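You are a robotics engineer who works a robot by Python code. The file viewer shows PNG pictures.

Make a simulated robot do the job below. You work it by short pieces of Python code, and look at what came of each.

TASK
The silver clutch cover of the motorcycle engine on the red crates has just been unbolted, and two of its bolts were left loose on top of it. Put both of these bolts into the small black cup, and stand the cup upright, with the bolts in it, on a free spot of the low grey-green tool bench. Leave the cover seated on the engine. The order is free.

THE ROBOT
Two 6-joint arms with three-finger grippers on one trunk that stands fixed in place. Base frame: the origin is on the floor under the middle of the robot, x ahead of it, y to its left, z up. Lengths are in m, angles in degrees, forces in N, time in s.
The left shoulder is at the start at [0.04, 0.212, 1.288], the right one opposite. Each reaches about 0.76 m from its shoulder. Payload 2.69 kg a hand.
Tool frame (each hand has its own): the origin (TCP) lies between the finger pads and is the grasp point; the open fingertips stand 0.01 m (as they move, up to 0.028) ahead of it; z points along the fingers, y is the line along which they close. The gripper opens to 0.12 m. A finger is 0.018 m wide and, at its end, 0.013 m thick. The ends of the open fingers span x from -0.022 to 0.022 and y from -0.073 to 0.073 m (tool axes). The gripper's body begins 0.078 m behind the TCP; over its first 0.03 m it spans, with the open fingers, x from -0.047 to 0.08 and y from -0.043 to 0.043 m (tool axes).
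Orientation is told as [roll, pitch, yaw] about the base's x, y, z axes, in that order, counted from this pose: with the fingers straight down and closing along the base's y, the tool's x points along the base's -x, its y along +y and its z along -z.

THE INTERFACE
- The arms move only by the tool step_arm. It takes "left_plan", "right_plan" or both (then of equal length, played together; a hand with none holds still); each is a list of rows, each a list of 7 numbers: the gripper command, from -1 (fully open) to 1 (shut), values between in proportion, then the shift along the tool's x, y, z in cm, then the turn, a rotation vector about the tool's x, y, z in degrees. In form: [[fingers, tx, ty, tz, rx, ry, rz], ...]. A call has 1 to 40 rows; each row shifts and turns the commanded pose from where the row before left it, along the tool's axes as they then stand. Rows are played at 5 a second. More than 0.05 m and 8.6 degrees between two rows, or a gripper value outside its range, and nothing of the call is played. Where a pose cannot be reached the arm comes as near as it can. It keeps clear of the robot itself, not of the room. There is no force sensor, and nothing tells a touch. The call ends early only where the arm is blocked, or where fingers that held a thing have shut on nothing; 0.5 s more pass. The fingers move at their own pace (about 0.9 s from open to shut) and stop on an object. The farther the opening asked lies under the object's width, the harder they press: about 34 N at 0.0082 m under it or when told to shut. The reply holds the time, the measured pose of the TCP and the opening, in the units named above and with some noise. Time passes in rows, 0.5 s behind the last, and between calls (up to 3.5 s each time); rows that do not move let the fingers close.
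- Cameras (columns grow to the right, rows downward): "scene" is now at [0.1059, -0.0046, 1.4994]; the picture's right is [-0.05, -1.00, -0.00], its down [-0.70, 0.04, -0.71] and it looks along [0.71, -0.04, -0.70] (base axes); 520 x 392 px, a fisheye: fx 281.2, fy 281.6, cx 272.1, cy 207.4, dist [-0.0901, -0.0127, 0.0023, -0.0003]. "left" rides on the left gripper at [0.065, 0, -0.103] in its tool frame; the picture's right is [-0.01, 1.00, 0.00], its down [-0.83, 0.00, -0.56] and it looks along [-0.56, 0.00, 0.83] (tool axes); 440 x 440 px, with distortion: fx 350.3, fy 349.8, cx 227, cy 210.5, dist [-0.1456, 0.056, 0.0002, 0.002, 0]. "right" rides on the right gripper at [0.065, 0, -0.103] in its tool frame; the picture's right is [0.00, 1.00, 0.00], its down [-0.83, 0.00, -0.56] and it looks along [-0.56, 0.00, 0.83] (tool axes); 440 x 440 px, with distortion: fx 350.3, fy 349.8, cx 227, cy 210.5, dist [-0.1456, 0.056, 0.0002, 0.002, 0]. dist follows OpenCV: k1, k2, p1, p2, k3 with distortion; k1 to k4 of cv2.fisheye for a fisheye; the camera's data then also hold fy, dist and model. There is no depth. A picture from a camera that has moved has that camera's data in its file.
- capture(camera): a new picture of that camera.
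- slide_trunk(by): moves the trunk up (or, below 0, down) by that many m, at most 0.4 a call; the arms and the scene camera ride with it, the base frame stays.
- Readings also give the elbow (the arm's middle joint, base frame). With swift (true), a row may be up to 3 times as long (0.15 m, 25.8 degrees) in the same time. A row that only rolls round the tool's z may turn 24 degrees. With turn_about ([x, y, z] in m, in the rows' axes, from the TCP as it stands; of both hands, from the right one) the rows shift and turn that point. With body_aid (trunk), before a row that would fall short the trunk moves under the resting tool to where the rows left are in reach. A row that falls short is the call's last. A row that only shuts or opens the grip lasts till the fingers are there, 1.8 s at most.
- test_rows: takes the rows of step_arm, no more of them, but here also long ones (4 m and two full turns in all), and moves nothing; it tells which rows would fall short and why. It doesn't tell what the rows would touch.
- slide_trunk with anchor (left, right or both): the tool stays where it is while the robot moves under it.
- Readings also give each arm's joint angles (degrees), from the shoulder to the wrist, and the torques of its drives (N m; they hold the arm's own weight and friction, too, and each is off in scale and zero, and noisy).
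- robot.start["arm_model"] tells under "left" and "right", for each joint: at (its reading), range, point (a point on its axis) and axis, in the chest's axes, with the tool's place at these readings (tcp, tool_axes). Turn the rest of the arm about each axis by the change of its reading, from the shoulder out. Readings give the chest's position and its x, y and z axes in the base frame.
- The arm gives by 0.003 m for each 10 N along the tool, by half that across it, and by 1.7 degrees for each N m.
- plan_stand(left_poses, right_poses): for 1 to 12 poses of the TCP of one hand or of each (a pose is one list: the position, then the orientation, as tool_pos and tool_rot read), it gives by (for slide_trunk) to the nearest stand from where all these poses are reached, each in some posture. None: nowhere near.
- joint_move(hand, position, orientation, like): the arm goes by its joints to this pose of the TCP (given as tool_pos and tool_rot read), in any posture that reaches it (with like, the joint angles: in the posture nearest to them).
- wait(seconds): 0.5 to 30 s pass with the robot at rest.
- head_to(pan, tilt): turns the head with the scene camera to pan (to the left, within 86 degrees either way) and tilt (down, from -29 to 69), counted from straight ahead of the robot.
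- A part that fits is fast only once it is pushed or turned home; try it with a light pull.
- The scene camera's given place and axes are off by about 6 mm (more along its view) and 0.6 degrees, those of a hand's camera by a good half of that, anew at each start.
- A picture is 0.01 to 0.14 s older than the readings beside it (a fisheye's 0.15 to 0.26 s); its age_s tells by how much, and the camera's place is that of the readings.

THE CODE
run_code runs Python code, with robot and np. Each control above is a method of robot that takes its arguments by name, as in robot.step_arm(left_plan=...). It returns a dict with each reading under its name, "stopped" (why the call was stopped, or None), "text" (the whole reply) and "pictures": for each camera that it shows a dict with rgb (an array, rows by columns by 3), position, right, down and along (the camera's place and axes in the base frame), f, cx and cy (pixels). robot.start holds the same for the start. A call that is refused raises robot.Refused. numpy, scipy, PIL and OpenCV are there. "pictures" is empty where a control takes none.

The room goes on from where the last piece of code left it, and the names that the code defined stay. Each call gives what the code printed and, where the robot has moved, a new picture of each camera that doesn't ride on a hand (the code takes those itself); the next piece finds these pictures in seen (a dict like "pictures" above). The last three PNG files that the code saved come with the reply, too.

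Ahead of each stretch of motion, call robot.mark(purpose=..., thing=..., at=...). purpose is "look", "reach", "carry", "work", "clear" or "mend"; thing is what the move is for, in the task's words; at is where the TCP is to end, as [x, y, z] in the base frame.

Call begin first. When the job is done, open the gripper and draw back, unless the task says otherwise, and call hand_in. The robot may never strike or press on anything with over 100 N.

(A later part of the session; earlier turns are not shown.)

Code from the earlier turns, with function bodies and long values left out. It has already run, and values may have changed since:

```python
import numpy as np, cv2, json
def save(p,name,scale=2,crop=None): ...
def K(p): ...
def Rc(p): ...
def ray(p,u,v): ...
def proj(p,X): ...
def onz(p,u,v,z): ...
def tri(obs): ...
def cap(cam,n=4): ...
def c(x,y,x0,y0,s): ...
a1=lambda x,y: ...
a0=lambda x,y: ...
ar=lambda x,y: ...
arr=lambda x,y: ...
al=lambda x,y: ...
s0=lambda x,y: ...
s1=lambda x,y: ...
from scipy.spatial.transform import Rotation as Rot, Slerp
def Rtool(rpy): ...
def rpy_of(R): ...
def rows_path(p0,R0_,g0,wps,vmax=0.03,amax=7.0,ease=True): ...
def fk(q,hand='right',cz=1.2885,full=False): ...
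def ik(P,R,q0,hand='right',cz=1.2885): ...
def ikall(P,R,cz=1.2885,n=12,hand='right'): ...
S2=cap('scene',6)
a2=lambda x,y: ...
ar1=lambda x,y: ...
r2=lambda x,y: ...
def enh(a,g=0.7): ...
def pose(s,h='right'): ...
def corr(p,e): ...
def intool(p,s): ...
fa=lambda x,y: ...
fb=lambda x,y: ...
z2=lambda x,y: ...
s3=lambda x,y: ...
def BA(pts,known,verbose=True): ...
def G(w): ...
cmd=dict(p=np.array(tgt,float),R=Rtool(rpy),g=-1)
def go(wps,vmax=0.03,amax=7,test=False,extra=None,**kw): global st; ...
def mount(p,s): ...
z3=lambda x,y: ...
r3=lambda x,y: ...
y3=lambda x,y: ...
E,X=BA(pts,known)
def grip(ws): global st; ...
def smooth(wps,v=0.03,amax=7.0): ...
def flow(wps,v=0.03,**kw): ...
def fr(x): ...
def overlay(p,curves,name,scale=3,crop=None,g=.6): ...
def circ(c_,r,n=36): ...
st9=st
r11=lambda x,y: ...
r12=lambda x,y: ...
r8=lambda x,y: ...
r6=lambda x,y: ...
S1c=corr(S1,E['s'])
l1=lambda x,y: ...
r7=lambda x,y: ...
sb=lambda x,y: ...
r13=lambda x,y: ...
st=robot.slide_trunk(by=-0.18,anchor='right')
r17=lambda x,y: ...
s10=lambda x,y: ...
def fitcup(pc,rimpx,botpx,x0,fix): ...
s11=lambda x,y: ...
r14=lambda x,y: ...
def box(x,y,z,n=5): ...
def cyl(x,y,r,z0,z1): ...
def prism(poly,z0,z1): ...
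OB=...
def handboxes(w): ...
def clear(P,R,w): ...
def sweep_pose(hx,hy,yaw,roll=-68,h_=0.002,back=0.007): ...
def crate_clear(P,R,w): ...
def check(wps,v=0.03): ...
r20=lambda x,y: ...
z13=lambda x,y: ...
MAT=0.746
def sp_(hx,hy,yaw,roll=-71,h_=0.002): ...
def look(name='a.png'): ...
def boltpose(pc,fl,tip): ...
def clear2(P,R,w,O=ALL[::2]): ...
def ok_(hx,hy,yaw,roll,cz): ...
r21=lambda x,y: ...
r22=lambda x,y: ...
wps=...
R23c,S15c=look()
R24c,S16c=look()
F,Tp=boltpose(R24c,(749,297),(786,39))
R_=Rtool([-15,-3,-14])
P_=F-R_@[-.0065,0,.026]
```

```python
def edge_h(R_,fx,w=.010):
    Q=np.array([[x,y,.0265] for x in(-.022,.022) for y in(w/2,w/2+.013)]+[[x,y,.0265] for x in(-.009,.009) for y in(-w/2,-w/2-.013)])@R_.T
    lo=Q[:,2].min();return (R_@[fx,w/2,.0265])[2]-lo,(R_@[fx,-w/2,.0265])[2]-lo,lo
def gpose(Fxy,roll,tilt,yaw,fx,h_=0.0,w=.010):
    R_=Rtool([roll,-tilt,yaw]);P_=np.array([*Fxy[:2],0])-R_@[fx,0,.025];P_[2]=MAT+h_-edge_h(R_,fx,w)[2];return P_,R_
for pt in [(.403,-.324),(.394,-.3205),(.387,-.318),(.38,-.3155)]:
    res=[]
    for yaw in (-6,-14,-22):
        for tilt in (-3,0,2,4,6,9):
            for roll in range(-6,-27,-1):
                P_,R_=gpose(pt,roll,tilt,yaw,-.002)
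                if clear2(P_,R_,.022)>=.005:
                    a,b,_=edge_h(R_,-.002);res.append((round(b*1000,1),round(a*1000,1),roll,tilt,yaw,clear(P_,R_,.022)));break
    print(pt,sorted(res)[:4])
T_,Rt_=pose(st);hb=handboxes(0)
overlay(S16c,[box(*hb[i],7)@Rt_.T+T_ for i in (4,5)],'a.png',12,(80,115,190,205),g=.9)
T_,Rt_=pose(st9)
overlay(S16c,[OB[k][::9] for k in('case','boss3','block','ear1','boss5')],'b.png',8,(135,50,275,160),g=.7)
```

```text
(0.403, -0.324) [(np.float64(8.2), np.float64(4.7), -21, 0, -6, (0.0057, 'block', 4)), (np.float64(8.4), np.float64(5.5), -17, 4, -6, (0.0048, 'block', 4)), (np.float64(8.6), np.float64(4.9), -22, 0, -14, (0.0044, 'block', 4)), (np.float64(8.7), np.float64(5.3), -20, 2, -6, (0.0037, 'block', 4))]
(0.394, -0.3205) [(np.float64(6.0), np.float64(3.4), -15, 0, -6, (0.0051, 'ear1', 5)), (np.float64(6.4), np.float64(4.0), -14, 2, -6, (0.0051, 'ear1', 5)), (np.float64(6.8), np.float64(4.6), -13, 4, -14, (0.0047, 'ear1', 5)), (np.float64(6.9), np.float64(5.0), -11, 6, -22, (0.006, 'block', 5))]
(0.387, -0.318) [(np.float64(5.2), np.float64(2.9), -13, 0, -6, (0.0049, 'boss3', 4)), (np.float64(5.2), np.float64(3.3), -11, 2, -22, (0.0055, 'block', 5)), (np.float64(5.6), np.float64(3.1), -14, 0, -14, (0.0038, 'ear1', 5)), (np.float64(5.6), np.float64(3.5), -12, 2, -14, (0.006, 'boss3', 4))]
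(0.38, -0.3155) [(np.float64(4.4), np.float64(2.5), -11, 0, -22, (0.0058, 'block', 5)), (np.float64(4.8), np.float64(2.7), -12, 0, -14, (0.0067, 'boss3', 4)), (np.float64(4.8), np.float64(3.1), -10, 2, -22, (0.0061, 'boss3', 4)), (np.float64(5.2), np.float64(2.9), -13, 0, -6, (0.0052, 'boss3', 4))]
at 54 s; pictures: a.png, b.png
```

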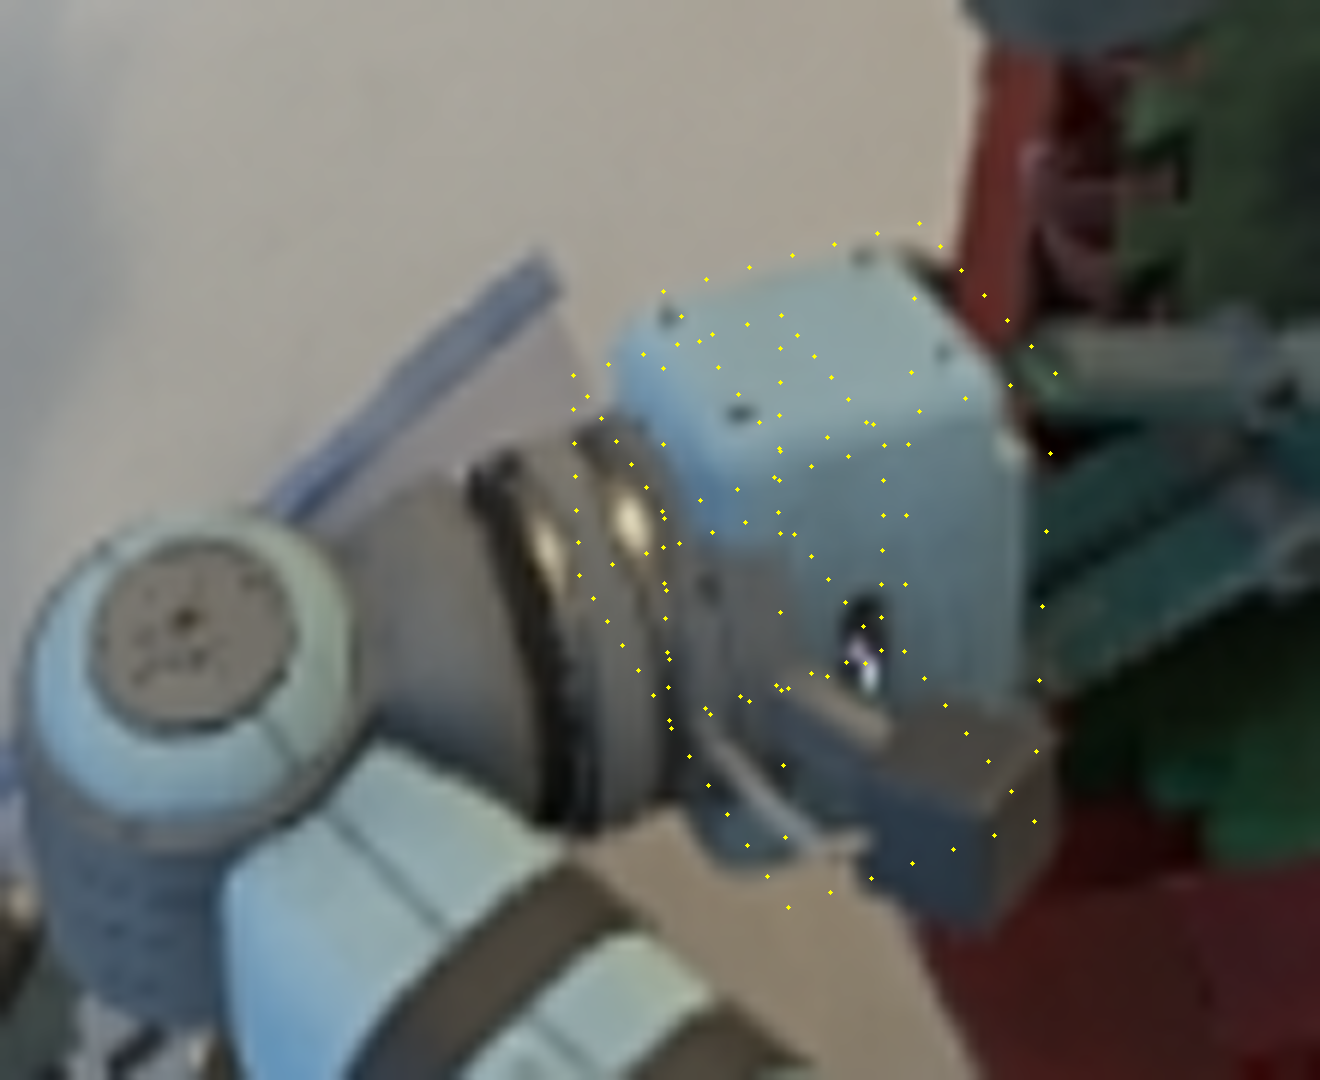

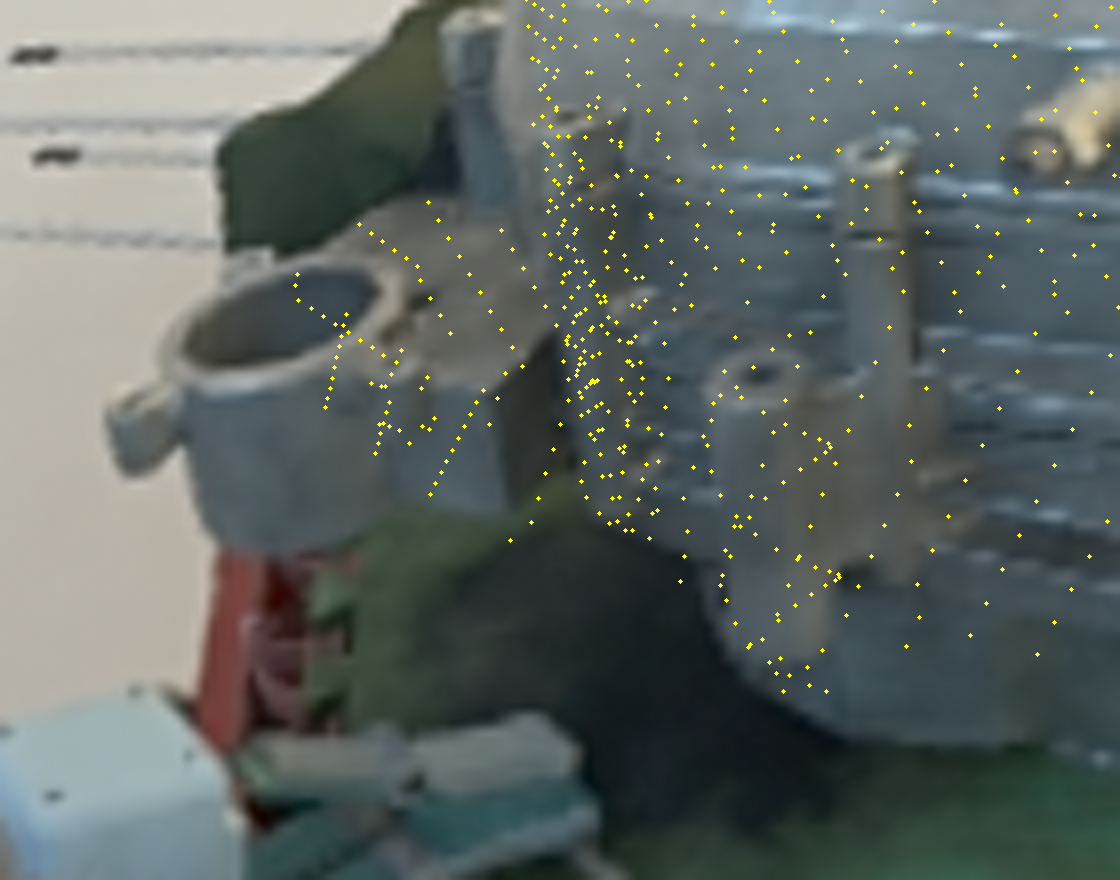

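```python
Pl,Rl=np.array([0.432,-0.318,0.785]),Rtool([-64,0,5])
for cz in (.9621,1.1,1.23): print(ik(Pl,Rl,st['right_joint angles'],cz=cz))
print(clear(Pl,Rl,0.0))
a=smooth([sp_(.39,-.3178,-13)],0.009)
go(a+[sp_(.394,-.3188,-11.5,h_=.003),sp_(.402,-.321,-6,-69,h_=.008),((Pl+sp_(.402,-.321,-6,-69,h_=.008)[0])/2,Rtool([-66.5,0,0]),1),(Pl,Rl,1)],vmax=.049,amax=8.5)
R25c,S17c=look()
```

```text
(array([  33.5357,  -18.1978,    0.    ,   97.6621,  -85.0877, -100.9513,
        -40.2274]), np.float64(6.028728384457532e-16))
(array([ 23.1963, -14.5127,   0.    ,  80.4679, -77.8734, -93.8424,
       -13.6596]), np.float64(4.358913354526832e-15))
(array([ 29.1424, -10.4991,   0.    ,  39.3872, -74.171 , -84.1588,
        20.291 ]), np.float64(4.822866801012379e-15))
(0.0307, 'block', 3)
9 right hand would fall short: row 6, 7, 8, 9 (row 6: the arm would meet the robot's body; short by 0.004 m and 2.0 degrees; the last pose is in reach with the trunk moved by 0.25 m; with body_aid the robot looks for a place from which the rows are in reach)
[8.06, -2.61, 1.42, 2.49, -1.34, 0.33, 0.18]
at 54 s; pictures: scene, a.png, b.png
```

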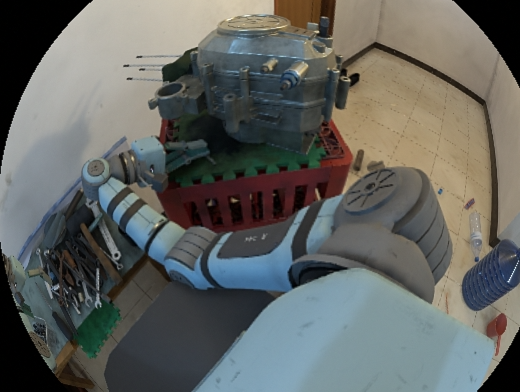

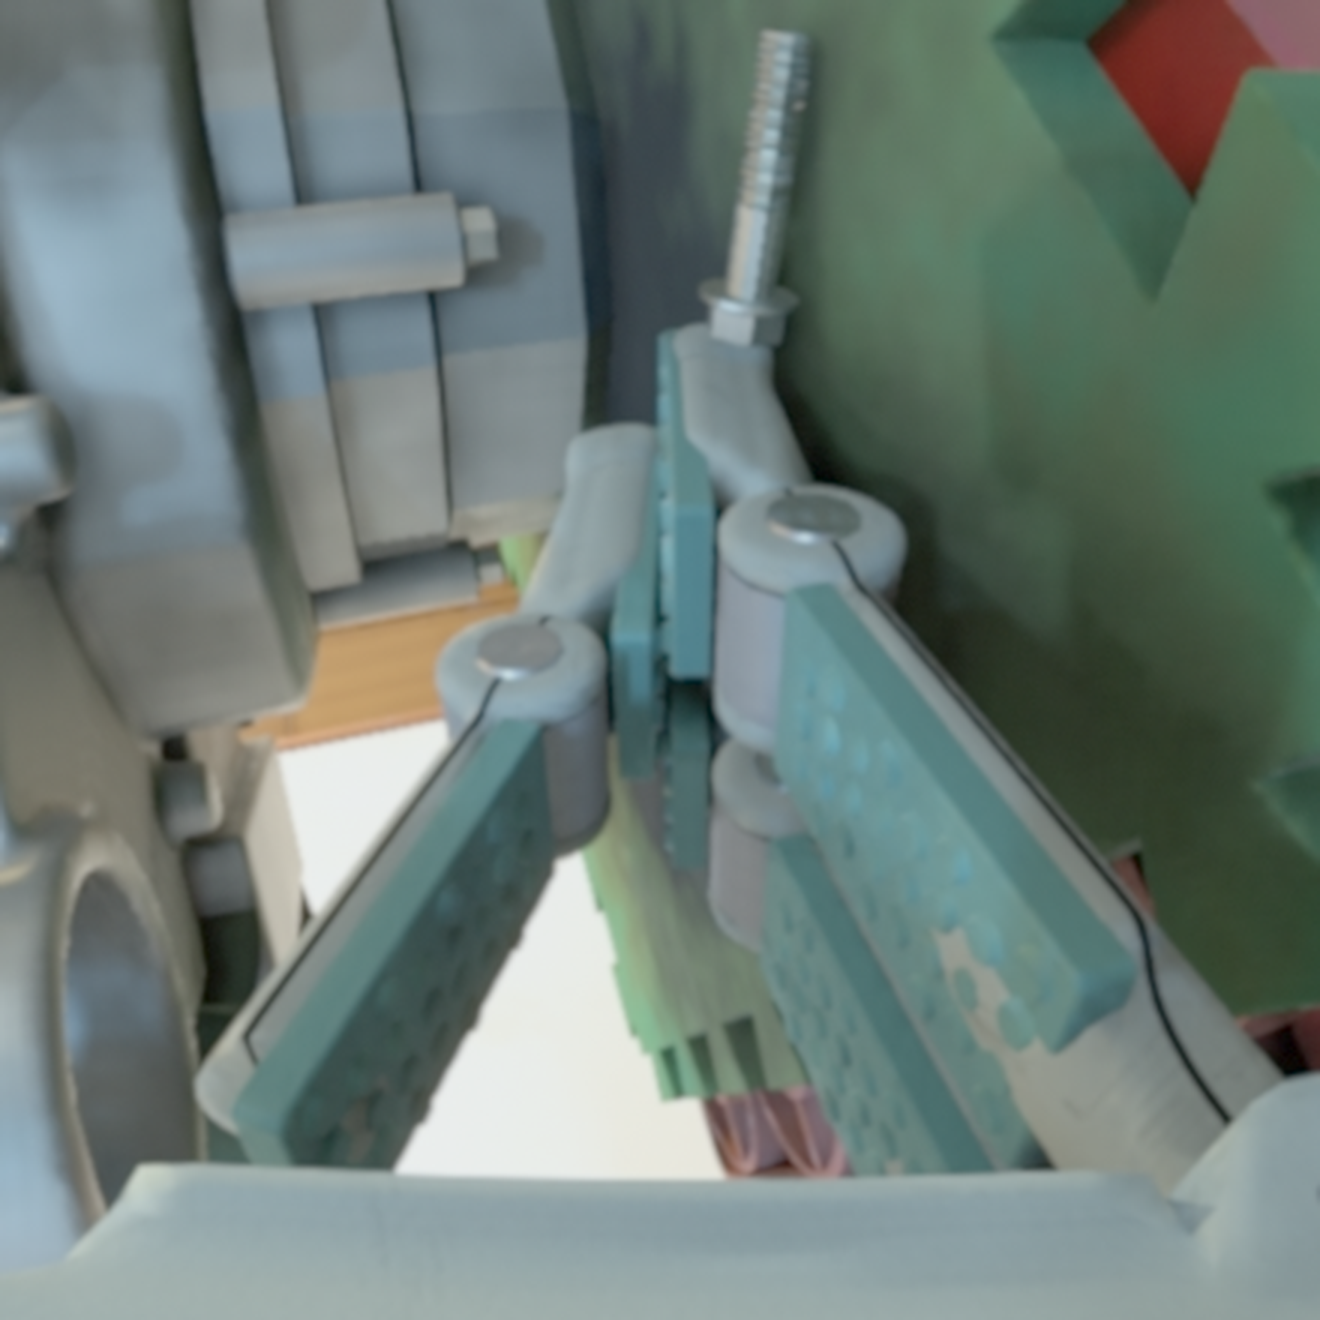

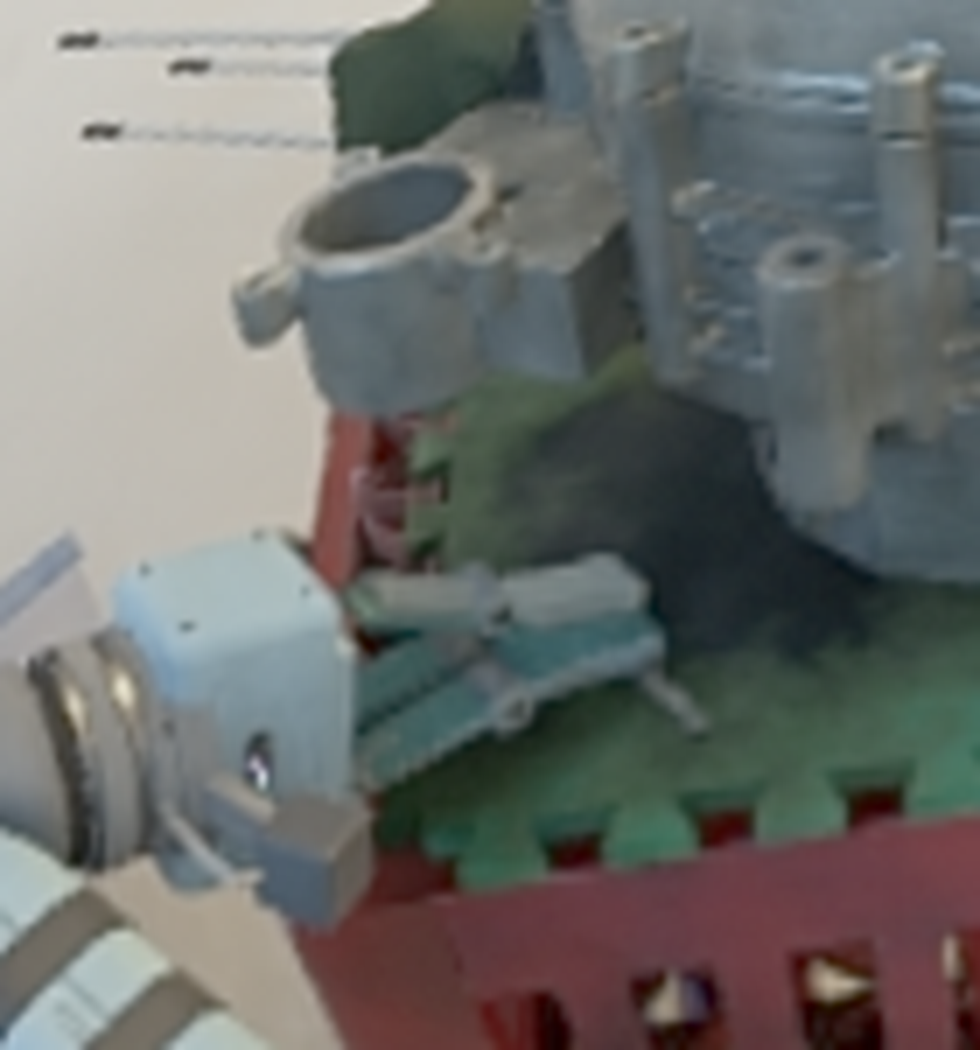

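```python
def lerp(A,B,n):
    sl=Slerp([0,1],Rot.from_matrix([A[1],B[1]]));return [(np.array(A[0])+(np.array(B[0])-A[0])*i/n,sl(i/n).as_matrix(),B[2]) for i in range(1,n+1)]
b=sp_(.396,-.3193,-12.5,h_=.004)
for Pl,rp in [([0.43,-0.325,0.787],[-55,-3,0]),([0.425,-0.32,0.787],[-50,-8,0]),([0.415,-0.315,0.79],[-42,-15,-5]),([0.41,-0.31,0.79],[-35,-20,-5])]:
    Pl=np.array(Pl);Rl=Rtool(rp)
    print(rp,clear(Pl,Rl,0),[(x[0].round(0).tolist(),round(x[1],3)) for x in [ik(Pl,Rl,st['right_joint angles'],cz=cz) for cz in (.9621,1.1,1.23)]])
    go(a+[b]+lerp(b,(Pl,Rl,1),5),vmax=.049,amax=8.5,test=True)
```

```text
[-55, -3, 0] (0.023, 'block', 3) [([39.0, -13.0, 0.0, 98.0, -77.0, -112.0, -39.0], np.float64(0.0)), ([26.0, -11.0, 0.0, 85.0, -67.0, -101.0, -14.0], np.float64(0.0)), ([27.0, -8.0, 0.0, 53.0, -63.0, -87.0, 14.0], np.float64(0.0))]
11 every row is in reach
[-50, -8, 0] (0.0234, 'block', 3) [([38.0, -13.0, 0.0, 104.0, -73.0, -114.0, -39.0], np.float64(0.0)), ([23.0, -11.0, 0.0, 93.0, -63.0, -101.0, -14.0], np.float64(0.0)), ([21.0, -8.0, 0.0, 65.0, -58.0, -85.0, 11.0], np.float64(0.0))]
11 every row is in reach
[-42, -15, -5] (0.0233, 'block', 3) [([36.0, -14.0, 0.0, 112.0, -70.0, -115.0, -34.0], np.float64(0.012)), ([21.0, -10.0, 0.0, 102.0, -55.0, -105.0, -11.0], np.float64(0.0)), ([16.0, -7.0, 0.0, 78.0, -50.0, -86.0, 12.0], np.float64(0.0))]
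11 right hand would fall short: row 11 (row 11: joint 5 at its end (1 is at the shoulder); short by 0.006 m and 7.0 degrees; the last pose is in reach with the trunk moved by 0.05 m; with body_aid the robot looks for a place from which the rows are in reach)
[-35, -20, -5] (0.0289, 'block', 3) [([34.0, -15.0, 0.0, 120.0, -65.0, -115.0, -33.0], np.float64(0.02)), ([18.0, -8.0, 0.0, 111.0, -47.0, -106.0, -10.0], np.float64(0.0)), ([10.0, -6.0, 0.0, 89.0, -42.0, -84.0, 10.0], np.float64(0.0))]
16 right hand would fall short: row 8, 9, 10, 11, 12, 13, 14, 15, 16 (row 8: the arm would meet the robot's body; short by 0.002 m and 3.0 degrees; the last pose is in reach with the trunk moved by 0.1 m; with body_aid the robot looks for a place from which the rows are in reach)
at 54 s; pictures: scene
```

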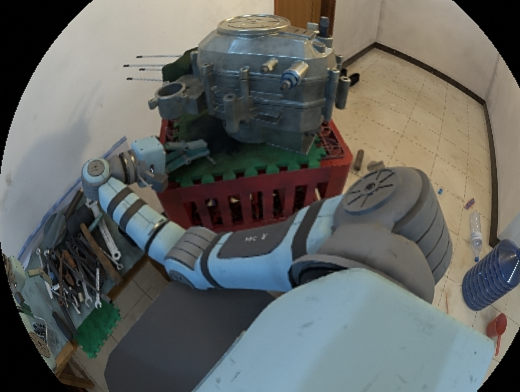

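```python
Pl,Rl=np.array([0.434,-0.329,0.787]),Rtool([-53,-3,0]);print(clear(Pl,Rl,0))
t0=st['t']
go(a+[b]+lerp(b,(Pl,Rl,1),4),vmax=.049,amax=8.5)
if st['t']>t0:
    robot.mark(purpose='mend',thing='pick the dropped second bolt up from the mat',at=[0.385,-0.312,0.775])
    st=robot.slide_trunk(by=0.26,anchor='right');print(st['stopped'],st['right_tool_pos'],st['right_tool_rot'],st['chest position'],st['right_joint angles'])
R25c,S17c=look();save(enh(S17c,.6),'b.png',8,(150,140,290,280))
```

```text
(0.0172, 'ring', 4)
10 stopped None cmd [ 0.434 -0.329  0.787] [-53.  -3.   0.] meas [0.4365, -0.3302, 0.7878] [-52.7, -2.8, 0.4] 0.0 [40.7, -11.3, 0.0, 97.2, -73.0, -113.9, -39.4] [-0.0004, 0.0008, 0.9621]
None [0.4365, -0.3295, 0.7857] [-53.1, -2.8, 0.4] [-0.0008, -0.0006, 1.2221] [26.9, -7.3, 0.0, 55.9, -59.6, -87.2, 10.1]
[6.34, -2.29, 1.15, 3.74, -1.23, -0.54, 0.12]
at 61 s; pictures: scene, a.png, b.png
```

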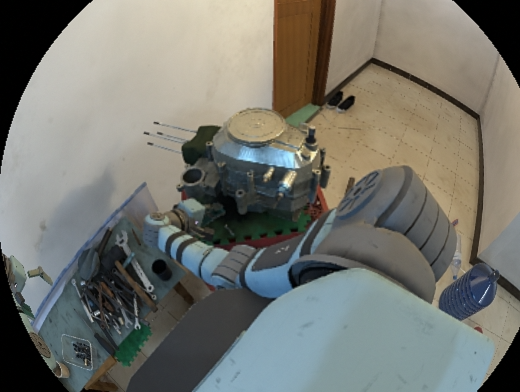

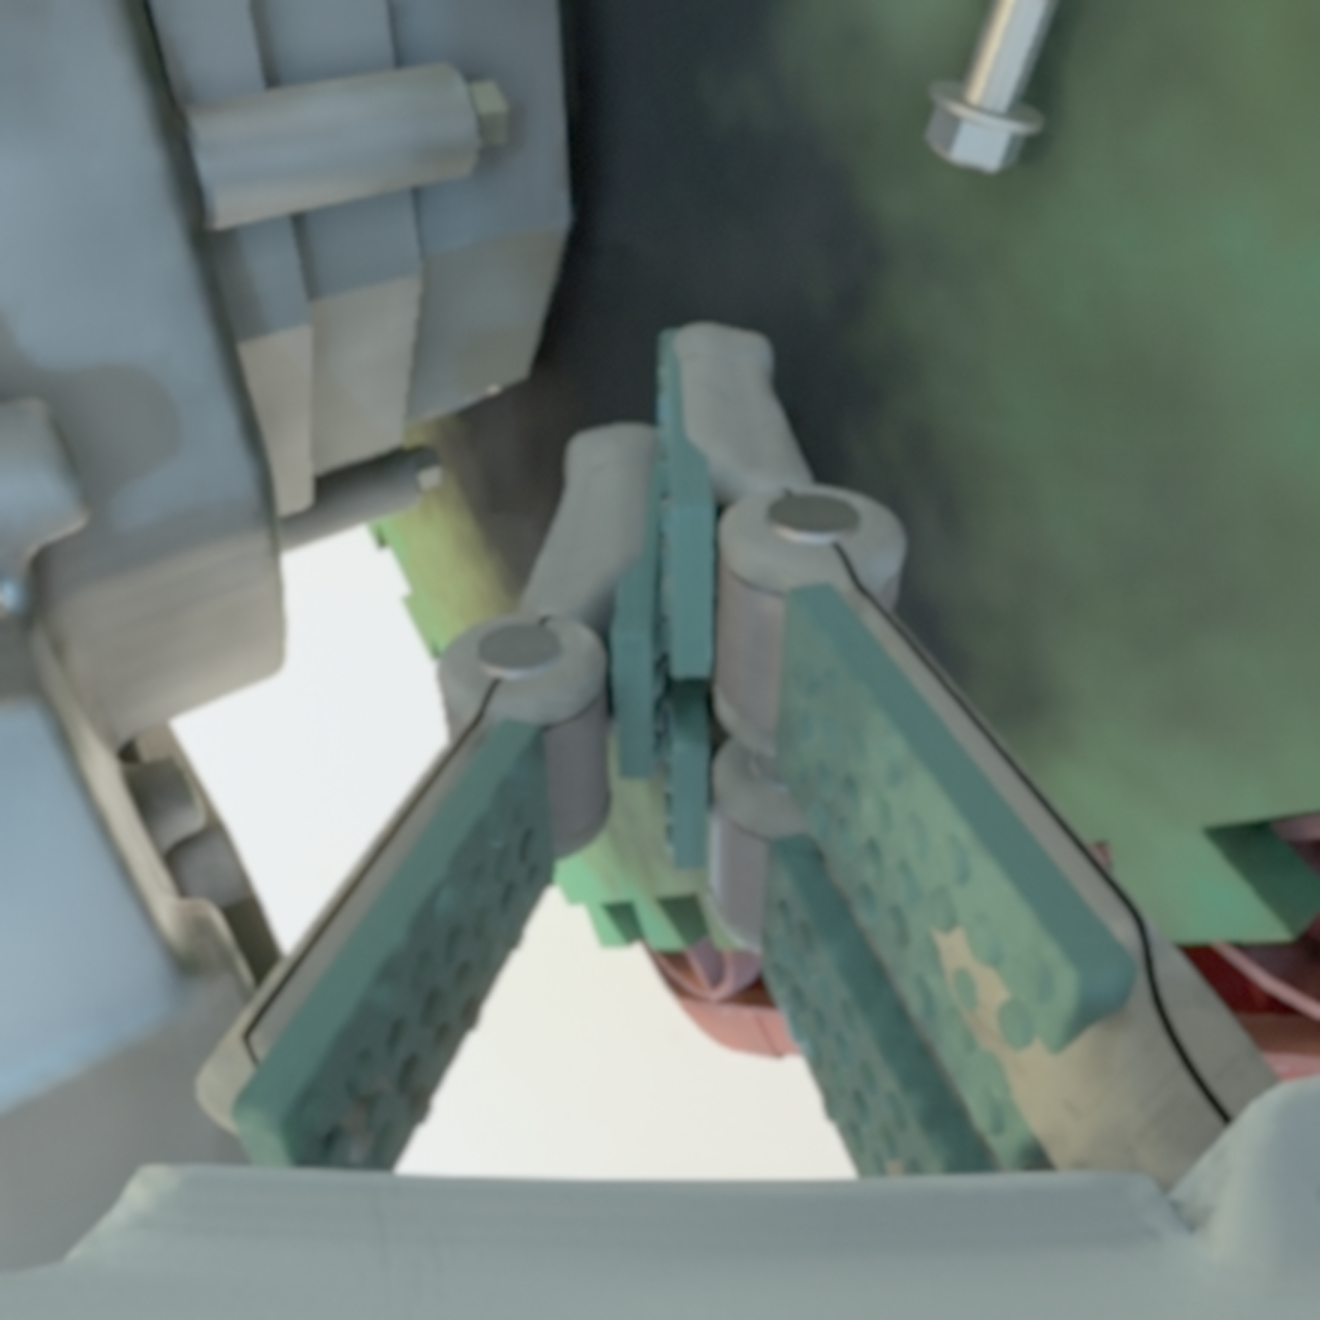

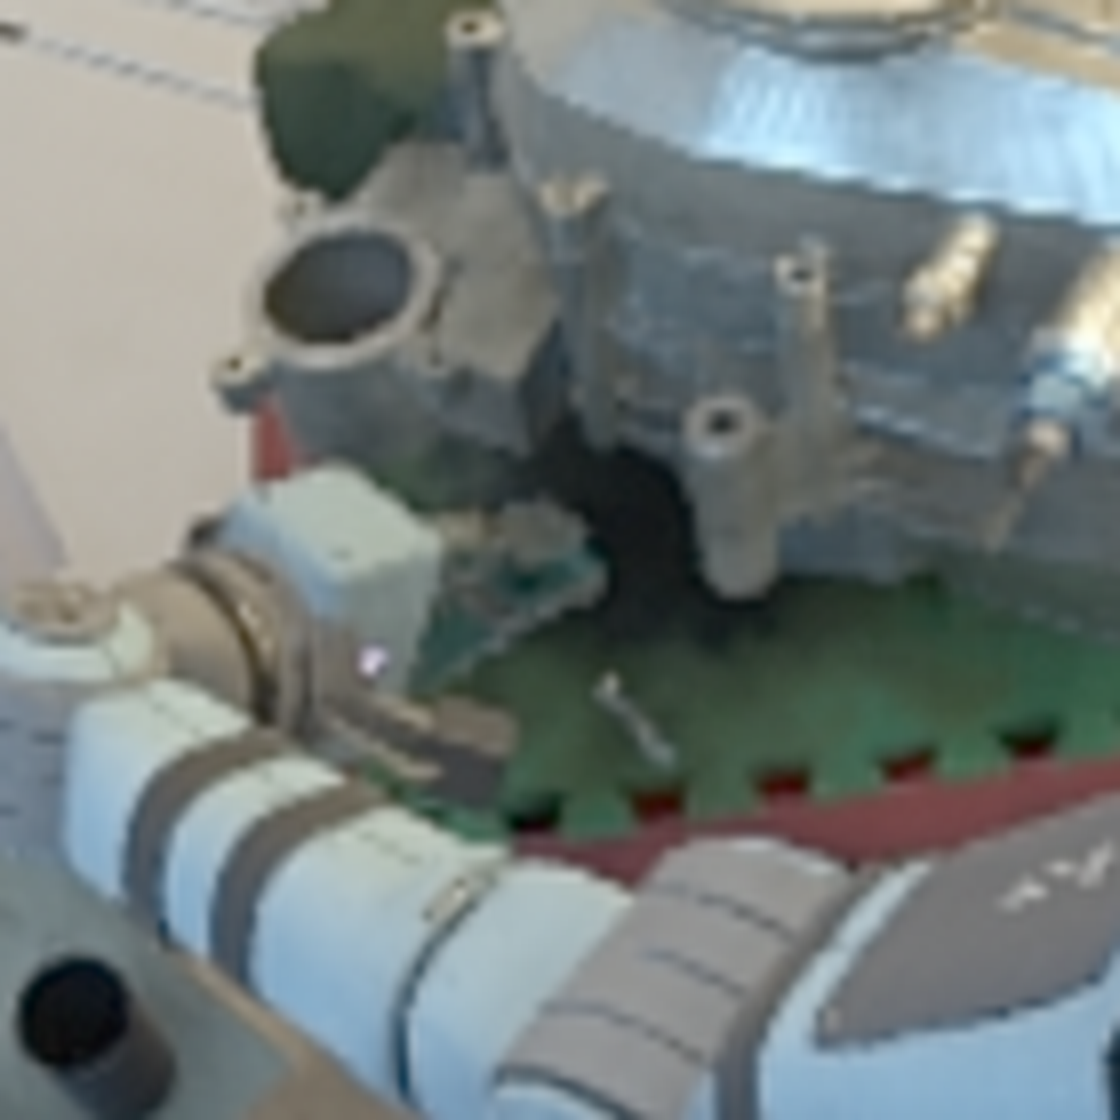

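```python
cmd.update(p=pose(st)[0],R=pose(st)[1])
F,Tp=boltpose(R25c,(985,110),(1030,5));s17=lambda x,y:(S17c,)+c(x,y,150,140,8)
print(tri([(R25c,)+c(985,110,0,0,3),s17(612,693)]),onz(*s17(612,693),.752),onz(*s17(668,757),.749))
for rp in [(-12,0,-14),(-13,0,-14),(-14,0,-14),(-13,1,-14),(-13,0,-10),(-12,1,-18),(-14,1,-14)]:
    P_,R_=gpose(F,*rp,-.002);print(rp,P_,np.round(edge_h(R_,-.002)[:2],4),clear(P_,R_,.022),clear(P_-.025*R_[:,2],R_,.026))
Pg,Rg2=gpose(F,-13,0.5,-14,-.002)
wps=[([0.412,-0.312,0.795],Rtool([-33,-2,-7]),G(.026)),(Pg-.022*Rg2[:,2]+[0,.002,0],Rg2,G(.026))]
check(wps,0.02)
```

```text
flange [ 0.3882 -0.3187  0.7528] tip [ 0.3788 -0.317   0.7498] len 0.009931206171367479 heading 169.79009078055677
(array([ 0.3895, -0.3199,  0.7535]), [0.0019, 0.0019]) [ 0.392  -0.3218  0.752 ] [ 0.3613 -0.3147  0.749 ]
(-12, 0, -14) [ 0.3875 -0.3132  0.7757] [0.0027 0.0048] (0.0022, 'ear1', 5) (0.0043, 'ear1', 5)
(-13, 0, -14) [ 0.3876 -0.3128  0.7759] [0.0029 0.0052] (0.0022, 'ear1', 5) (0.0055, 'ear1', 5)
(-14, 0, -14) [ 0.3877 -0.3124  0.7761] [0.0031 0.0056] (0.0024, 'ear1', 5) (0.0064, 'ear1', 5)
(-13, 1, -14) [ 0.3872 -0.3127  0.7762] [0.0033 0.0056] (0.0043, 'ear1', 5) (0.0078, 'ear1', 5)
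(-13, 0, -10) [ 0.3872 -0.3128  0.7759] [0.0029 0.0052] (0.0035, 'ear1', 5) (0.0074, 'ear1', 5)
(-12, 1, -18) [ 0.3875 -0.313   0.776 ] [0.0031 0.0052] (0.0036, 'ear1', 5) (0.0056, 'ear1', 5)
(-14, 1, -14) [ 0.3873 -0.3123  0.7764] [0.0036 0.006 ] (0.0044, 'ear1', 5) (0.0089, 'ear1', 5)
[ 0.4341 -0.3273  0.7869] [-51.  -3.  -0.] [ 26.  -7.   0.  58. -58. -88.   9.] 0.0 (0.016, 'ring', 4) 0.0114
[ 0.4292 -0.323   0.7893] [-47.  -3.  -2.] [ 25.  -7.   0.  63. -53. -91.   6.] 0.0 (0.0176, 'ring', 4) 0.0103
[ 0.4223 -0.3177  0.7922] [-42.  -2.  -4.] [ 24.  -6.   0.  69. -47. -95.   3.] 0.0 (0.0138, 'block', 3) 0.0098
[ 0.4155 -0.3135  0.7943] [-36.  -2.  -6.] [ 24.  -4.   0.  75. -40. -99.   2.] 0.0 (0.0103, 'block', 3) 0.0106
[ 0.4087 -0.3108  0.7955] [-30.  -2.  -8.] [  23.   -2.    0.   79.  -33. -103.    2.] 0.0 (0.0091, 'ear1', 4) 0.0124
[ 0.402  -0.3084  0.7965] [-25.  -1. -10.] [  22.    1.    0.   83.  -25. -107.    3.] 0.0 (0.0111, 'ear1', 4) 0.0146
[ 0.3953 -0.3067  0.7972] [-19.  -1. -12.] [  21.    4.    0.   87.  -16. -110.    5.] 0.0 (0.0108, 'block', 4) 0.0168
[ 0.3907 -0.306   0.7975] [-15.  -1. -13.] [  20.    7.    0.   89.   -9. -111.    8.] 0.0 (0.0077, 'ear1', 5) 0.0184
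[ 0.3884 -0.3059  0.7975] [-13.  -0. -14.] [  20.    8.    0.   90.   -5. -112.    9.] 0.0 (0.0065, 'ear1', 5) 0.0191
9 every row is in reach
at 61 s; pictures: scene
```

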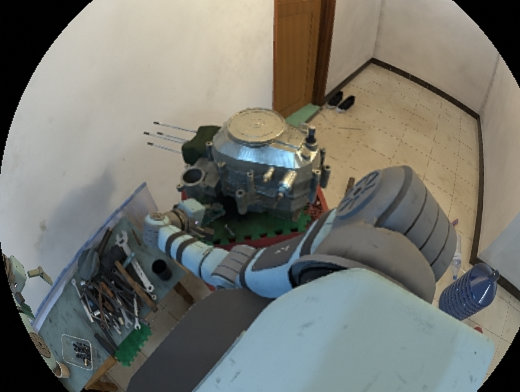

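```python
Pg,Rg2=gpose(F,-13,1.2,-11,-.003);print(Pg,clear(Pg,Rg2,.024))
wps=[([0.409,-0.309,0.796],Rtool([-33,-3,-6]),G(.026)),(Pg-.02*Rg2[:,2]+[0,.001,0],Rg2,G(.026))]
go([(a_,b_,G(.026)) for a_,b_,_ in smooth(wps,0.02)],vmax=.049,amax=8.5)
R26c,S18c=look();save(enh(S18c,.6),'b.png',10,(160,140,270,250))
```

```text
[ 0.3858 -0.3125  0.7763] (0.0059, 'boss3', 4)
8 stopped None cmd [ 0.3862 -0.307   0.7958] [-13.   -1.2 -11. ] meas [0.3875, -0.3067, 0.798] [-12.7, -1.3, -10.9] 0.0259 [18.3, 8.7, 0.0, 92.0, -4.8, -110.9, 6.6] [-0.0008, -0.0008, 1.2219]
[5.89, 1.15, 1.33, 3.16, -0.3, -0.37, 0.16]
at 63 s; pictures: scene, a.png, b.png
```

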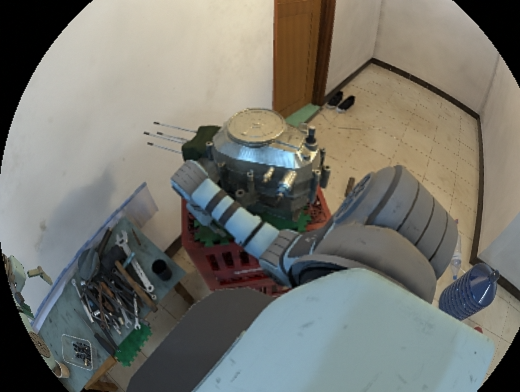

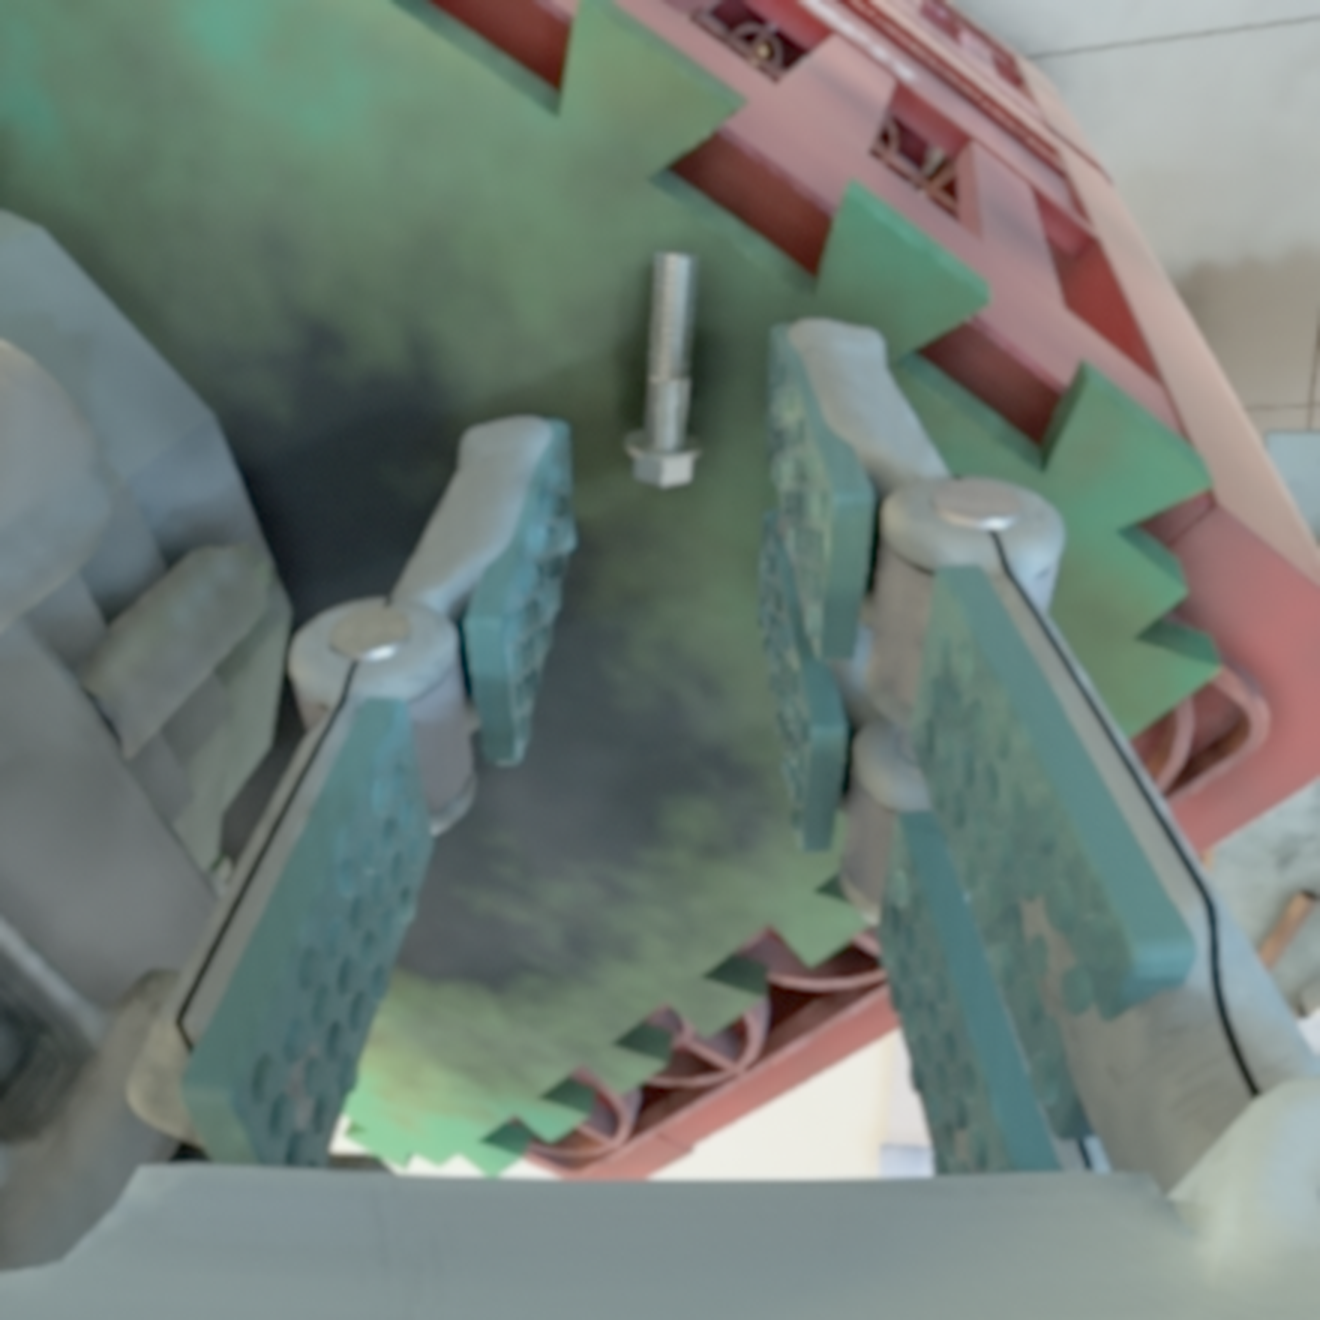

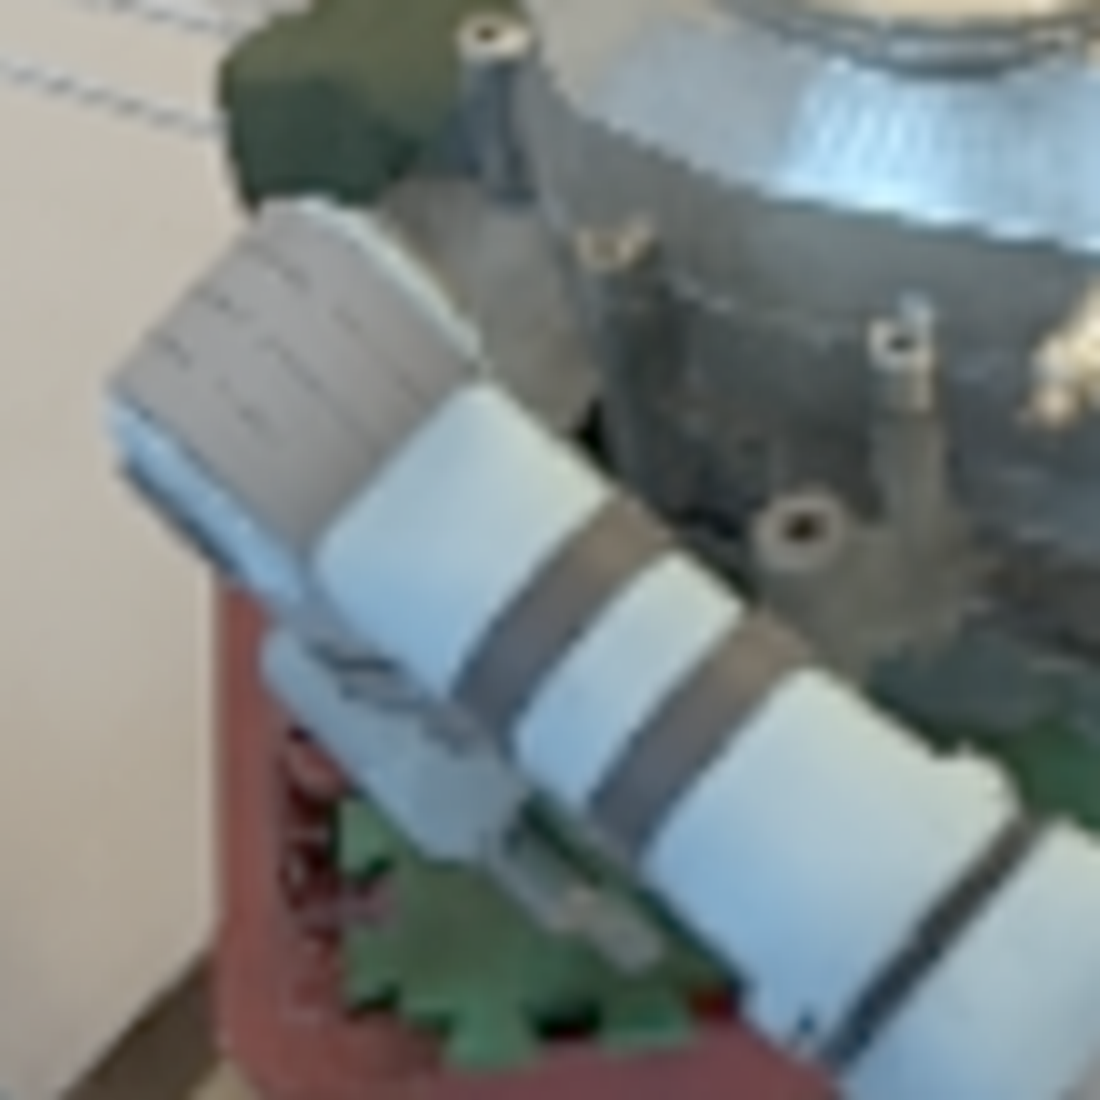

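```python
F,Tp=boltpose(R26c,(664,446),(675,256));T_,Rt_=pose(st);print('tool',Rt_.T@(F-T_),Rt_.T@(Tp-T_))
print(tri([(R25c,)+c(985,110,0,0,3),(R26c,)+c(664,446,0,0,3)]),tri([(R24c,)+c(1155,300,0,0,3),(R26c,)+c(1045,470,0,0,3)]))
cmd['p']=cmd['p']+[.0013,.0003,.002]
Pg,Rg2=gpose(F,-13,1.2,-11,-.0025,h_=0.0005);print(Pg,clear(Pg,Rg2,.02))
flow([(Pg,Rg2,G(.02))],0.008)
R27c,S19c=look();save(enh(R27c,.6),'b.png',8,(170,90,280,220))
```

```text
flange [ 0.3888 -0.3185  0.7528] tip [ 0.3616 -0.312   0.7498] len 0.028100076778595016 heading 166.51925099088075
tool [-0.0025 -0.0011  0.0466] [0.0255 0.0007 0.0487]
(array([ 0.3881, -0.318 ,  0.7539]), [0.0002, 0.0002]) (array([ 0.3999, -0.2635,  0.7482]), [0.0004, 0.0004])
[ 0.3869 -0.3124  0.7768] (0.0054, 'ear1', 5)
5 stopped None cmd [ 0.3869 -0.3124  0.7768] [-13.   -1.2 -11. ] meas [0.3865, -0.3126, 0.7768] [-12.6, -1.1, -11.1] 0.0215 [17.6, 9.4, 0.0, 88.0, -3.9, -106.5, 7.2] [-0.0001, -0.0002, 1.222]
[4.08, 1.58, 0.6, 2.46, -0.42, -0.28, 0.23]
at 64 s; pictures: scene, a.png, b.png
```

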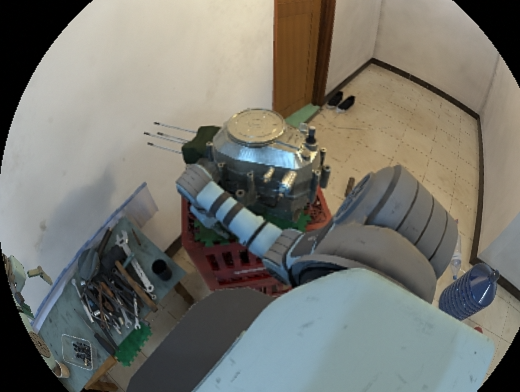

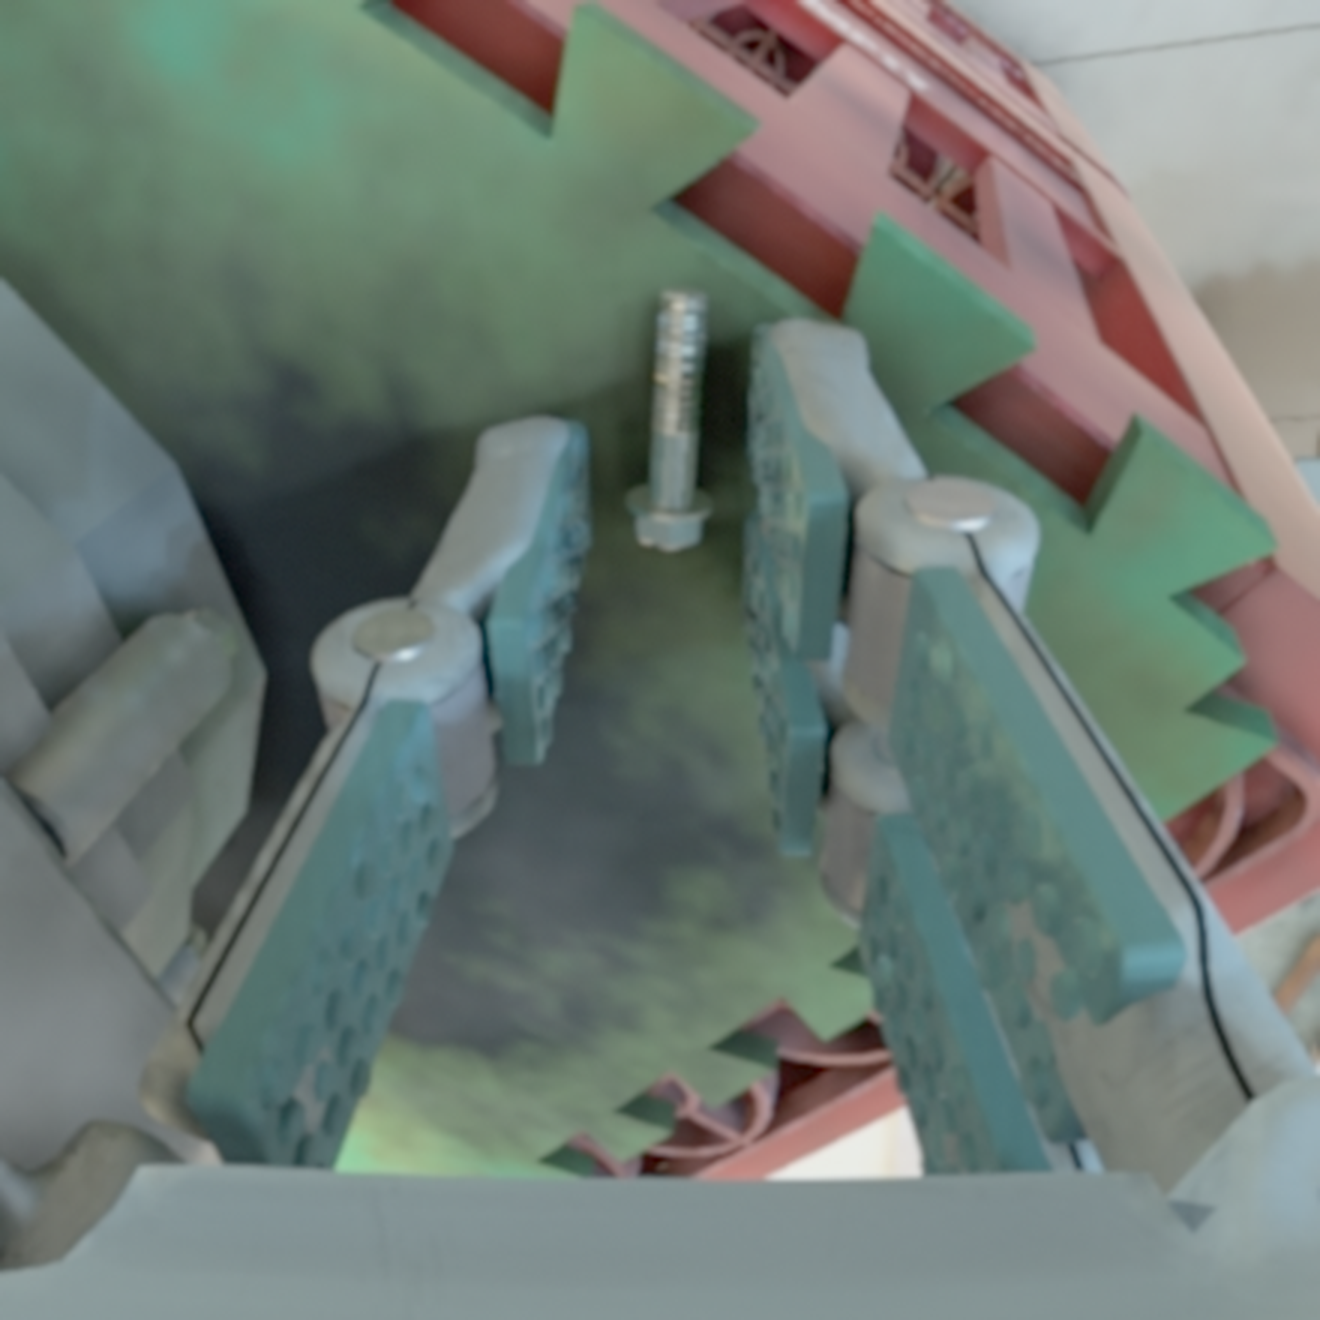

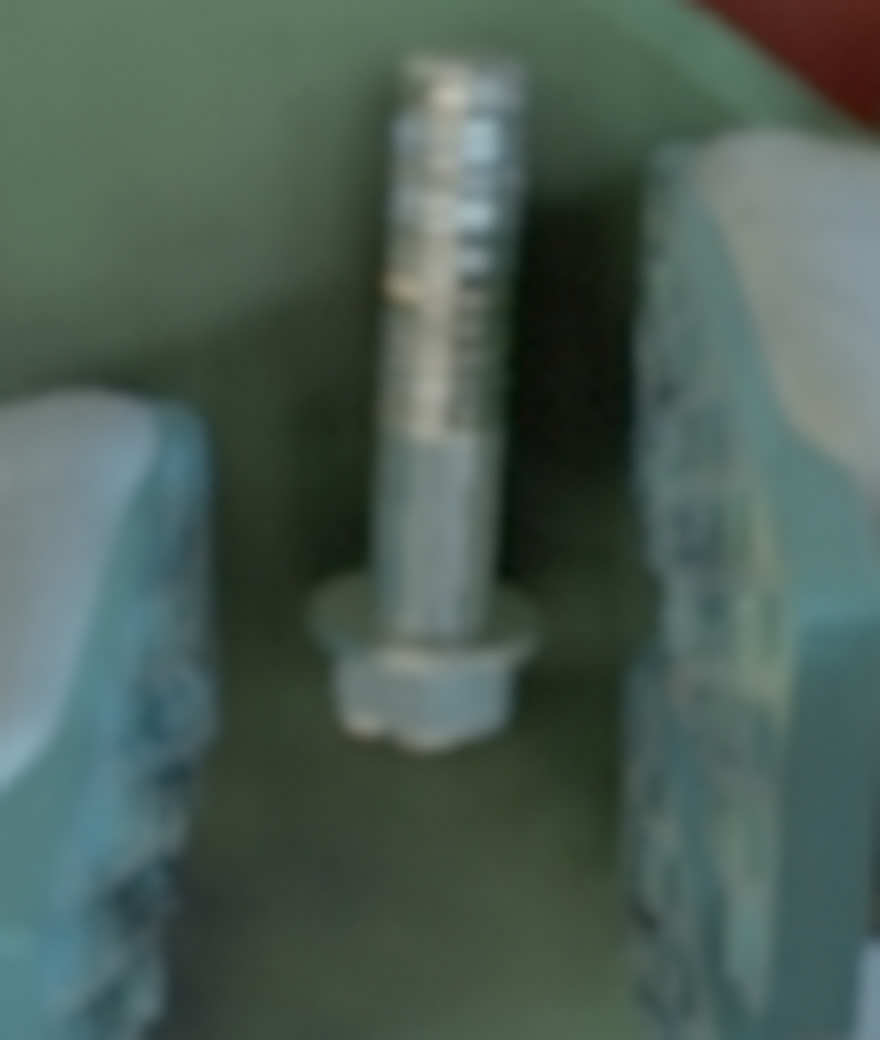

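```python
P1=cmd['p']+0.0025*Rg2[:,2]
go([(P1-0.0005*Rg2[:,2],Rg2,G(.0215)),(P1,Rg2,G(.015)),(P1,Rg2,G(.003))])
R28c,S20c=look();save(enh(R28c,.6),'b.png',8,(170,90,280,220))
```

```text
3 stopped None cmd [ 0.3869 -0.3129  0.7744] [-13.   -1.2 -11. ] meas [0.3855, -0.3137, 0.7767] [-12.8, -1.4, -11.2] 0.0102 [17.4, 9.4, 0.0, 87.9, -4.0, -106.0, 7.4] [-0.0002, -0.0, 1.2219]
[5.16, 0.59, 1.22, 2.44, -0.46, 0.39, 0.16]
at 65 s; pictures: scene, a.png, b.png
```

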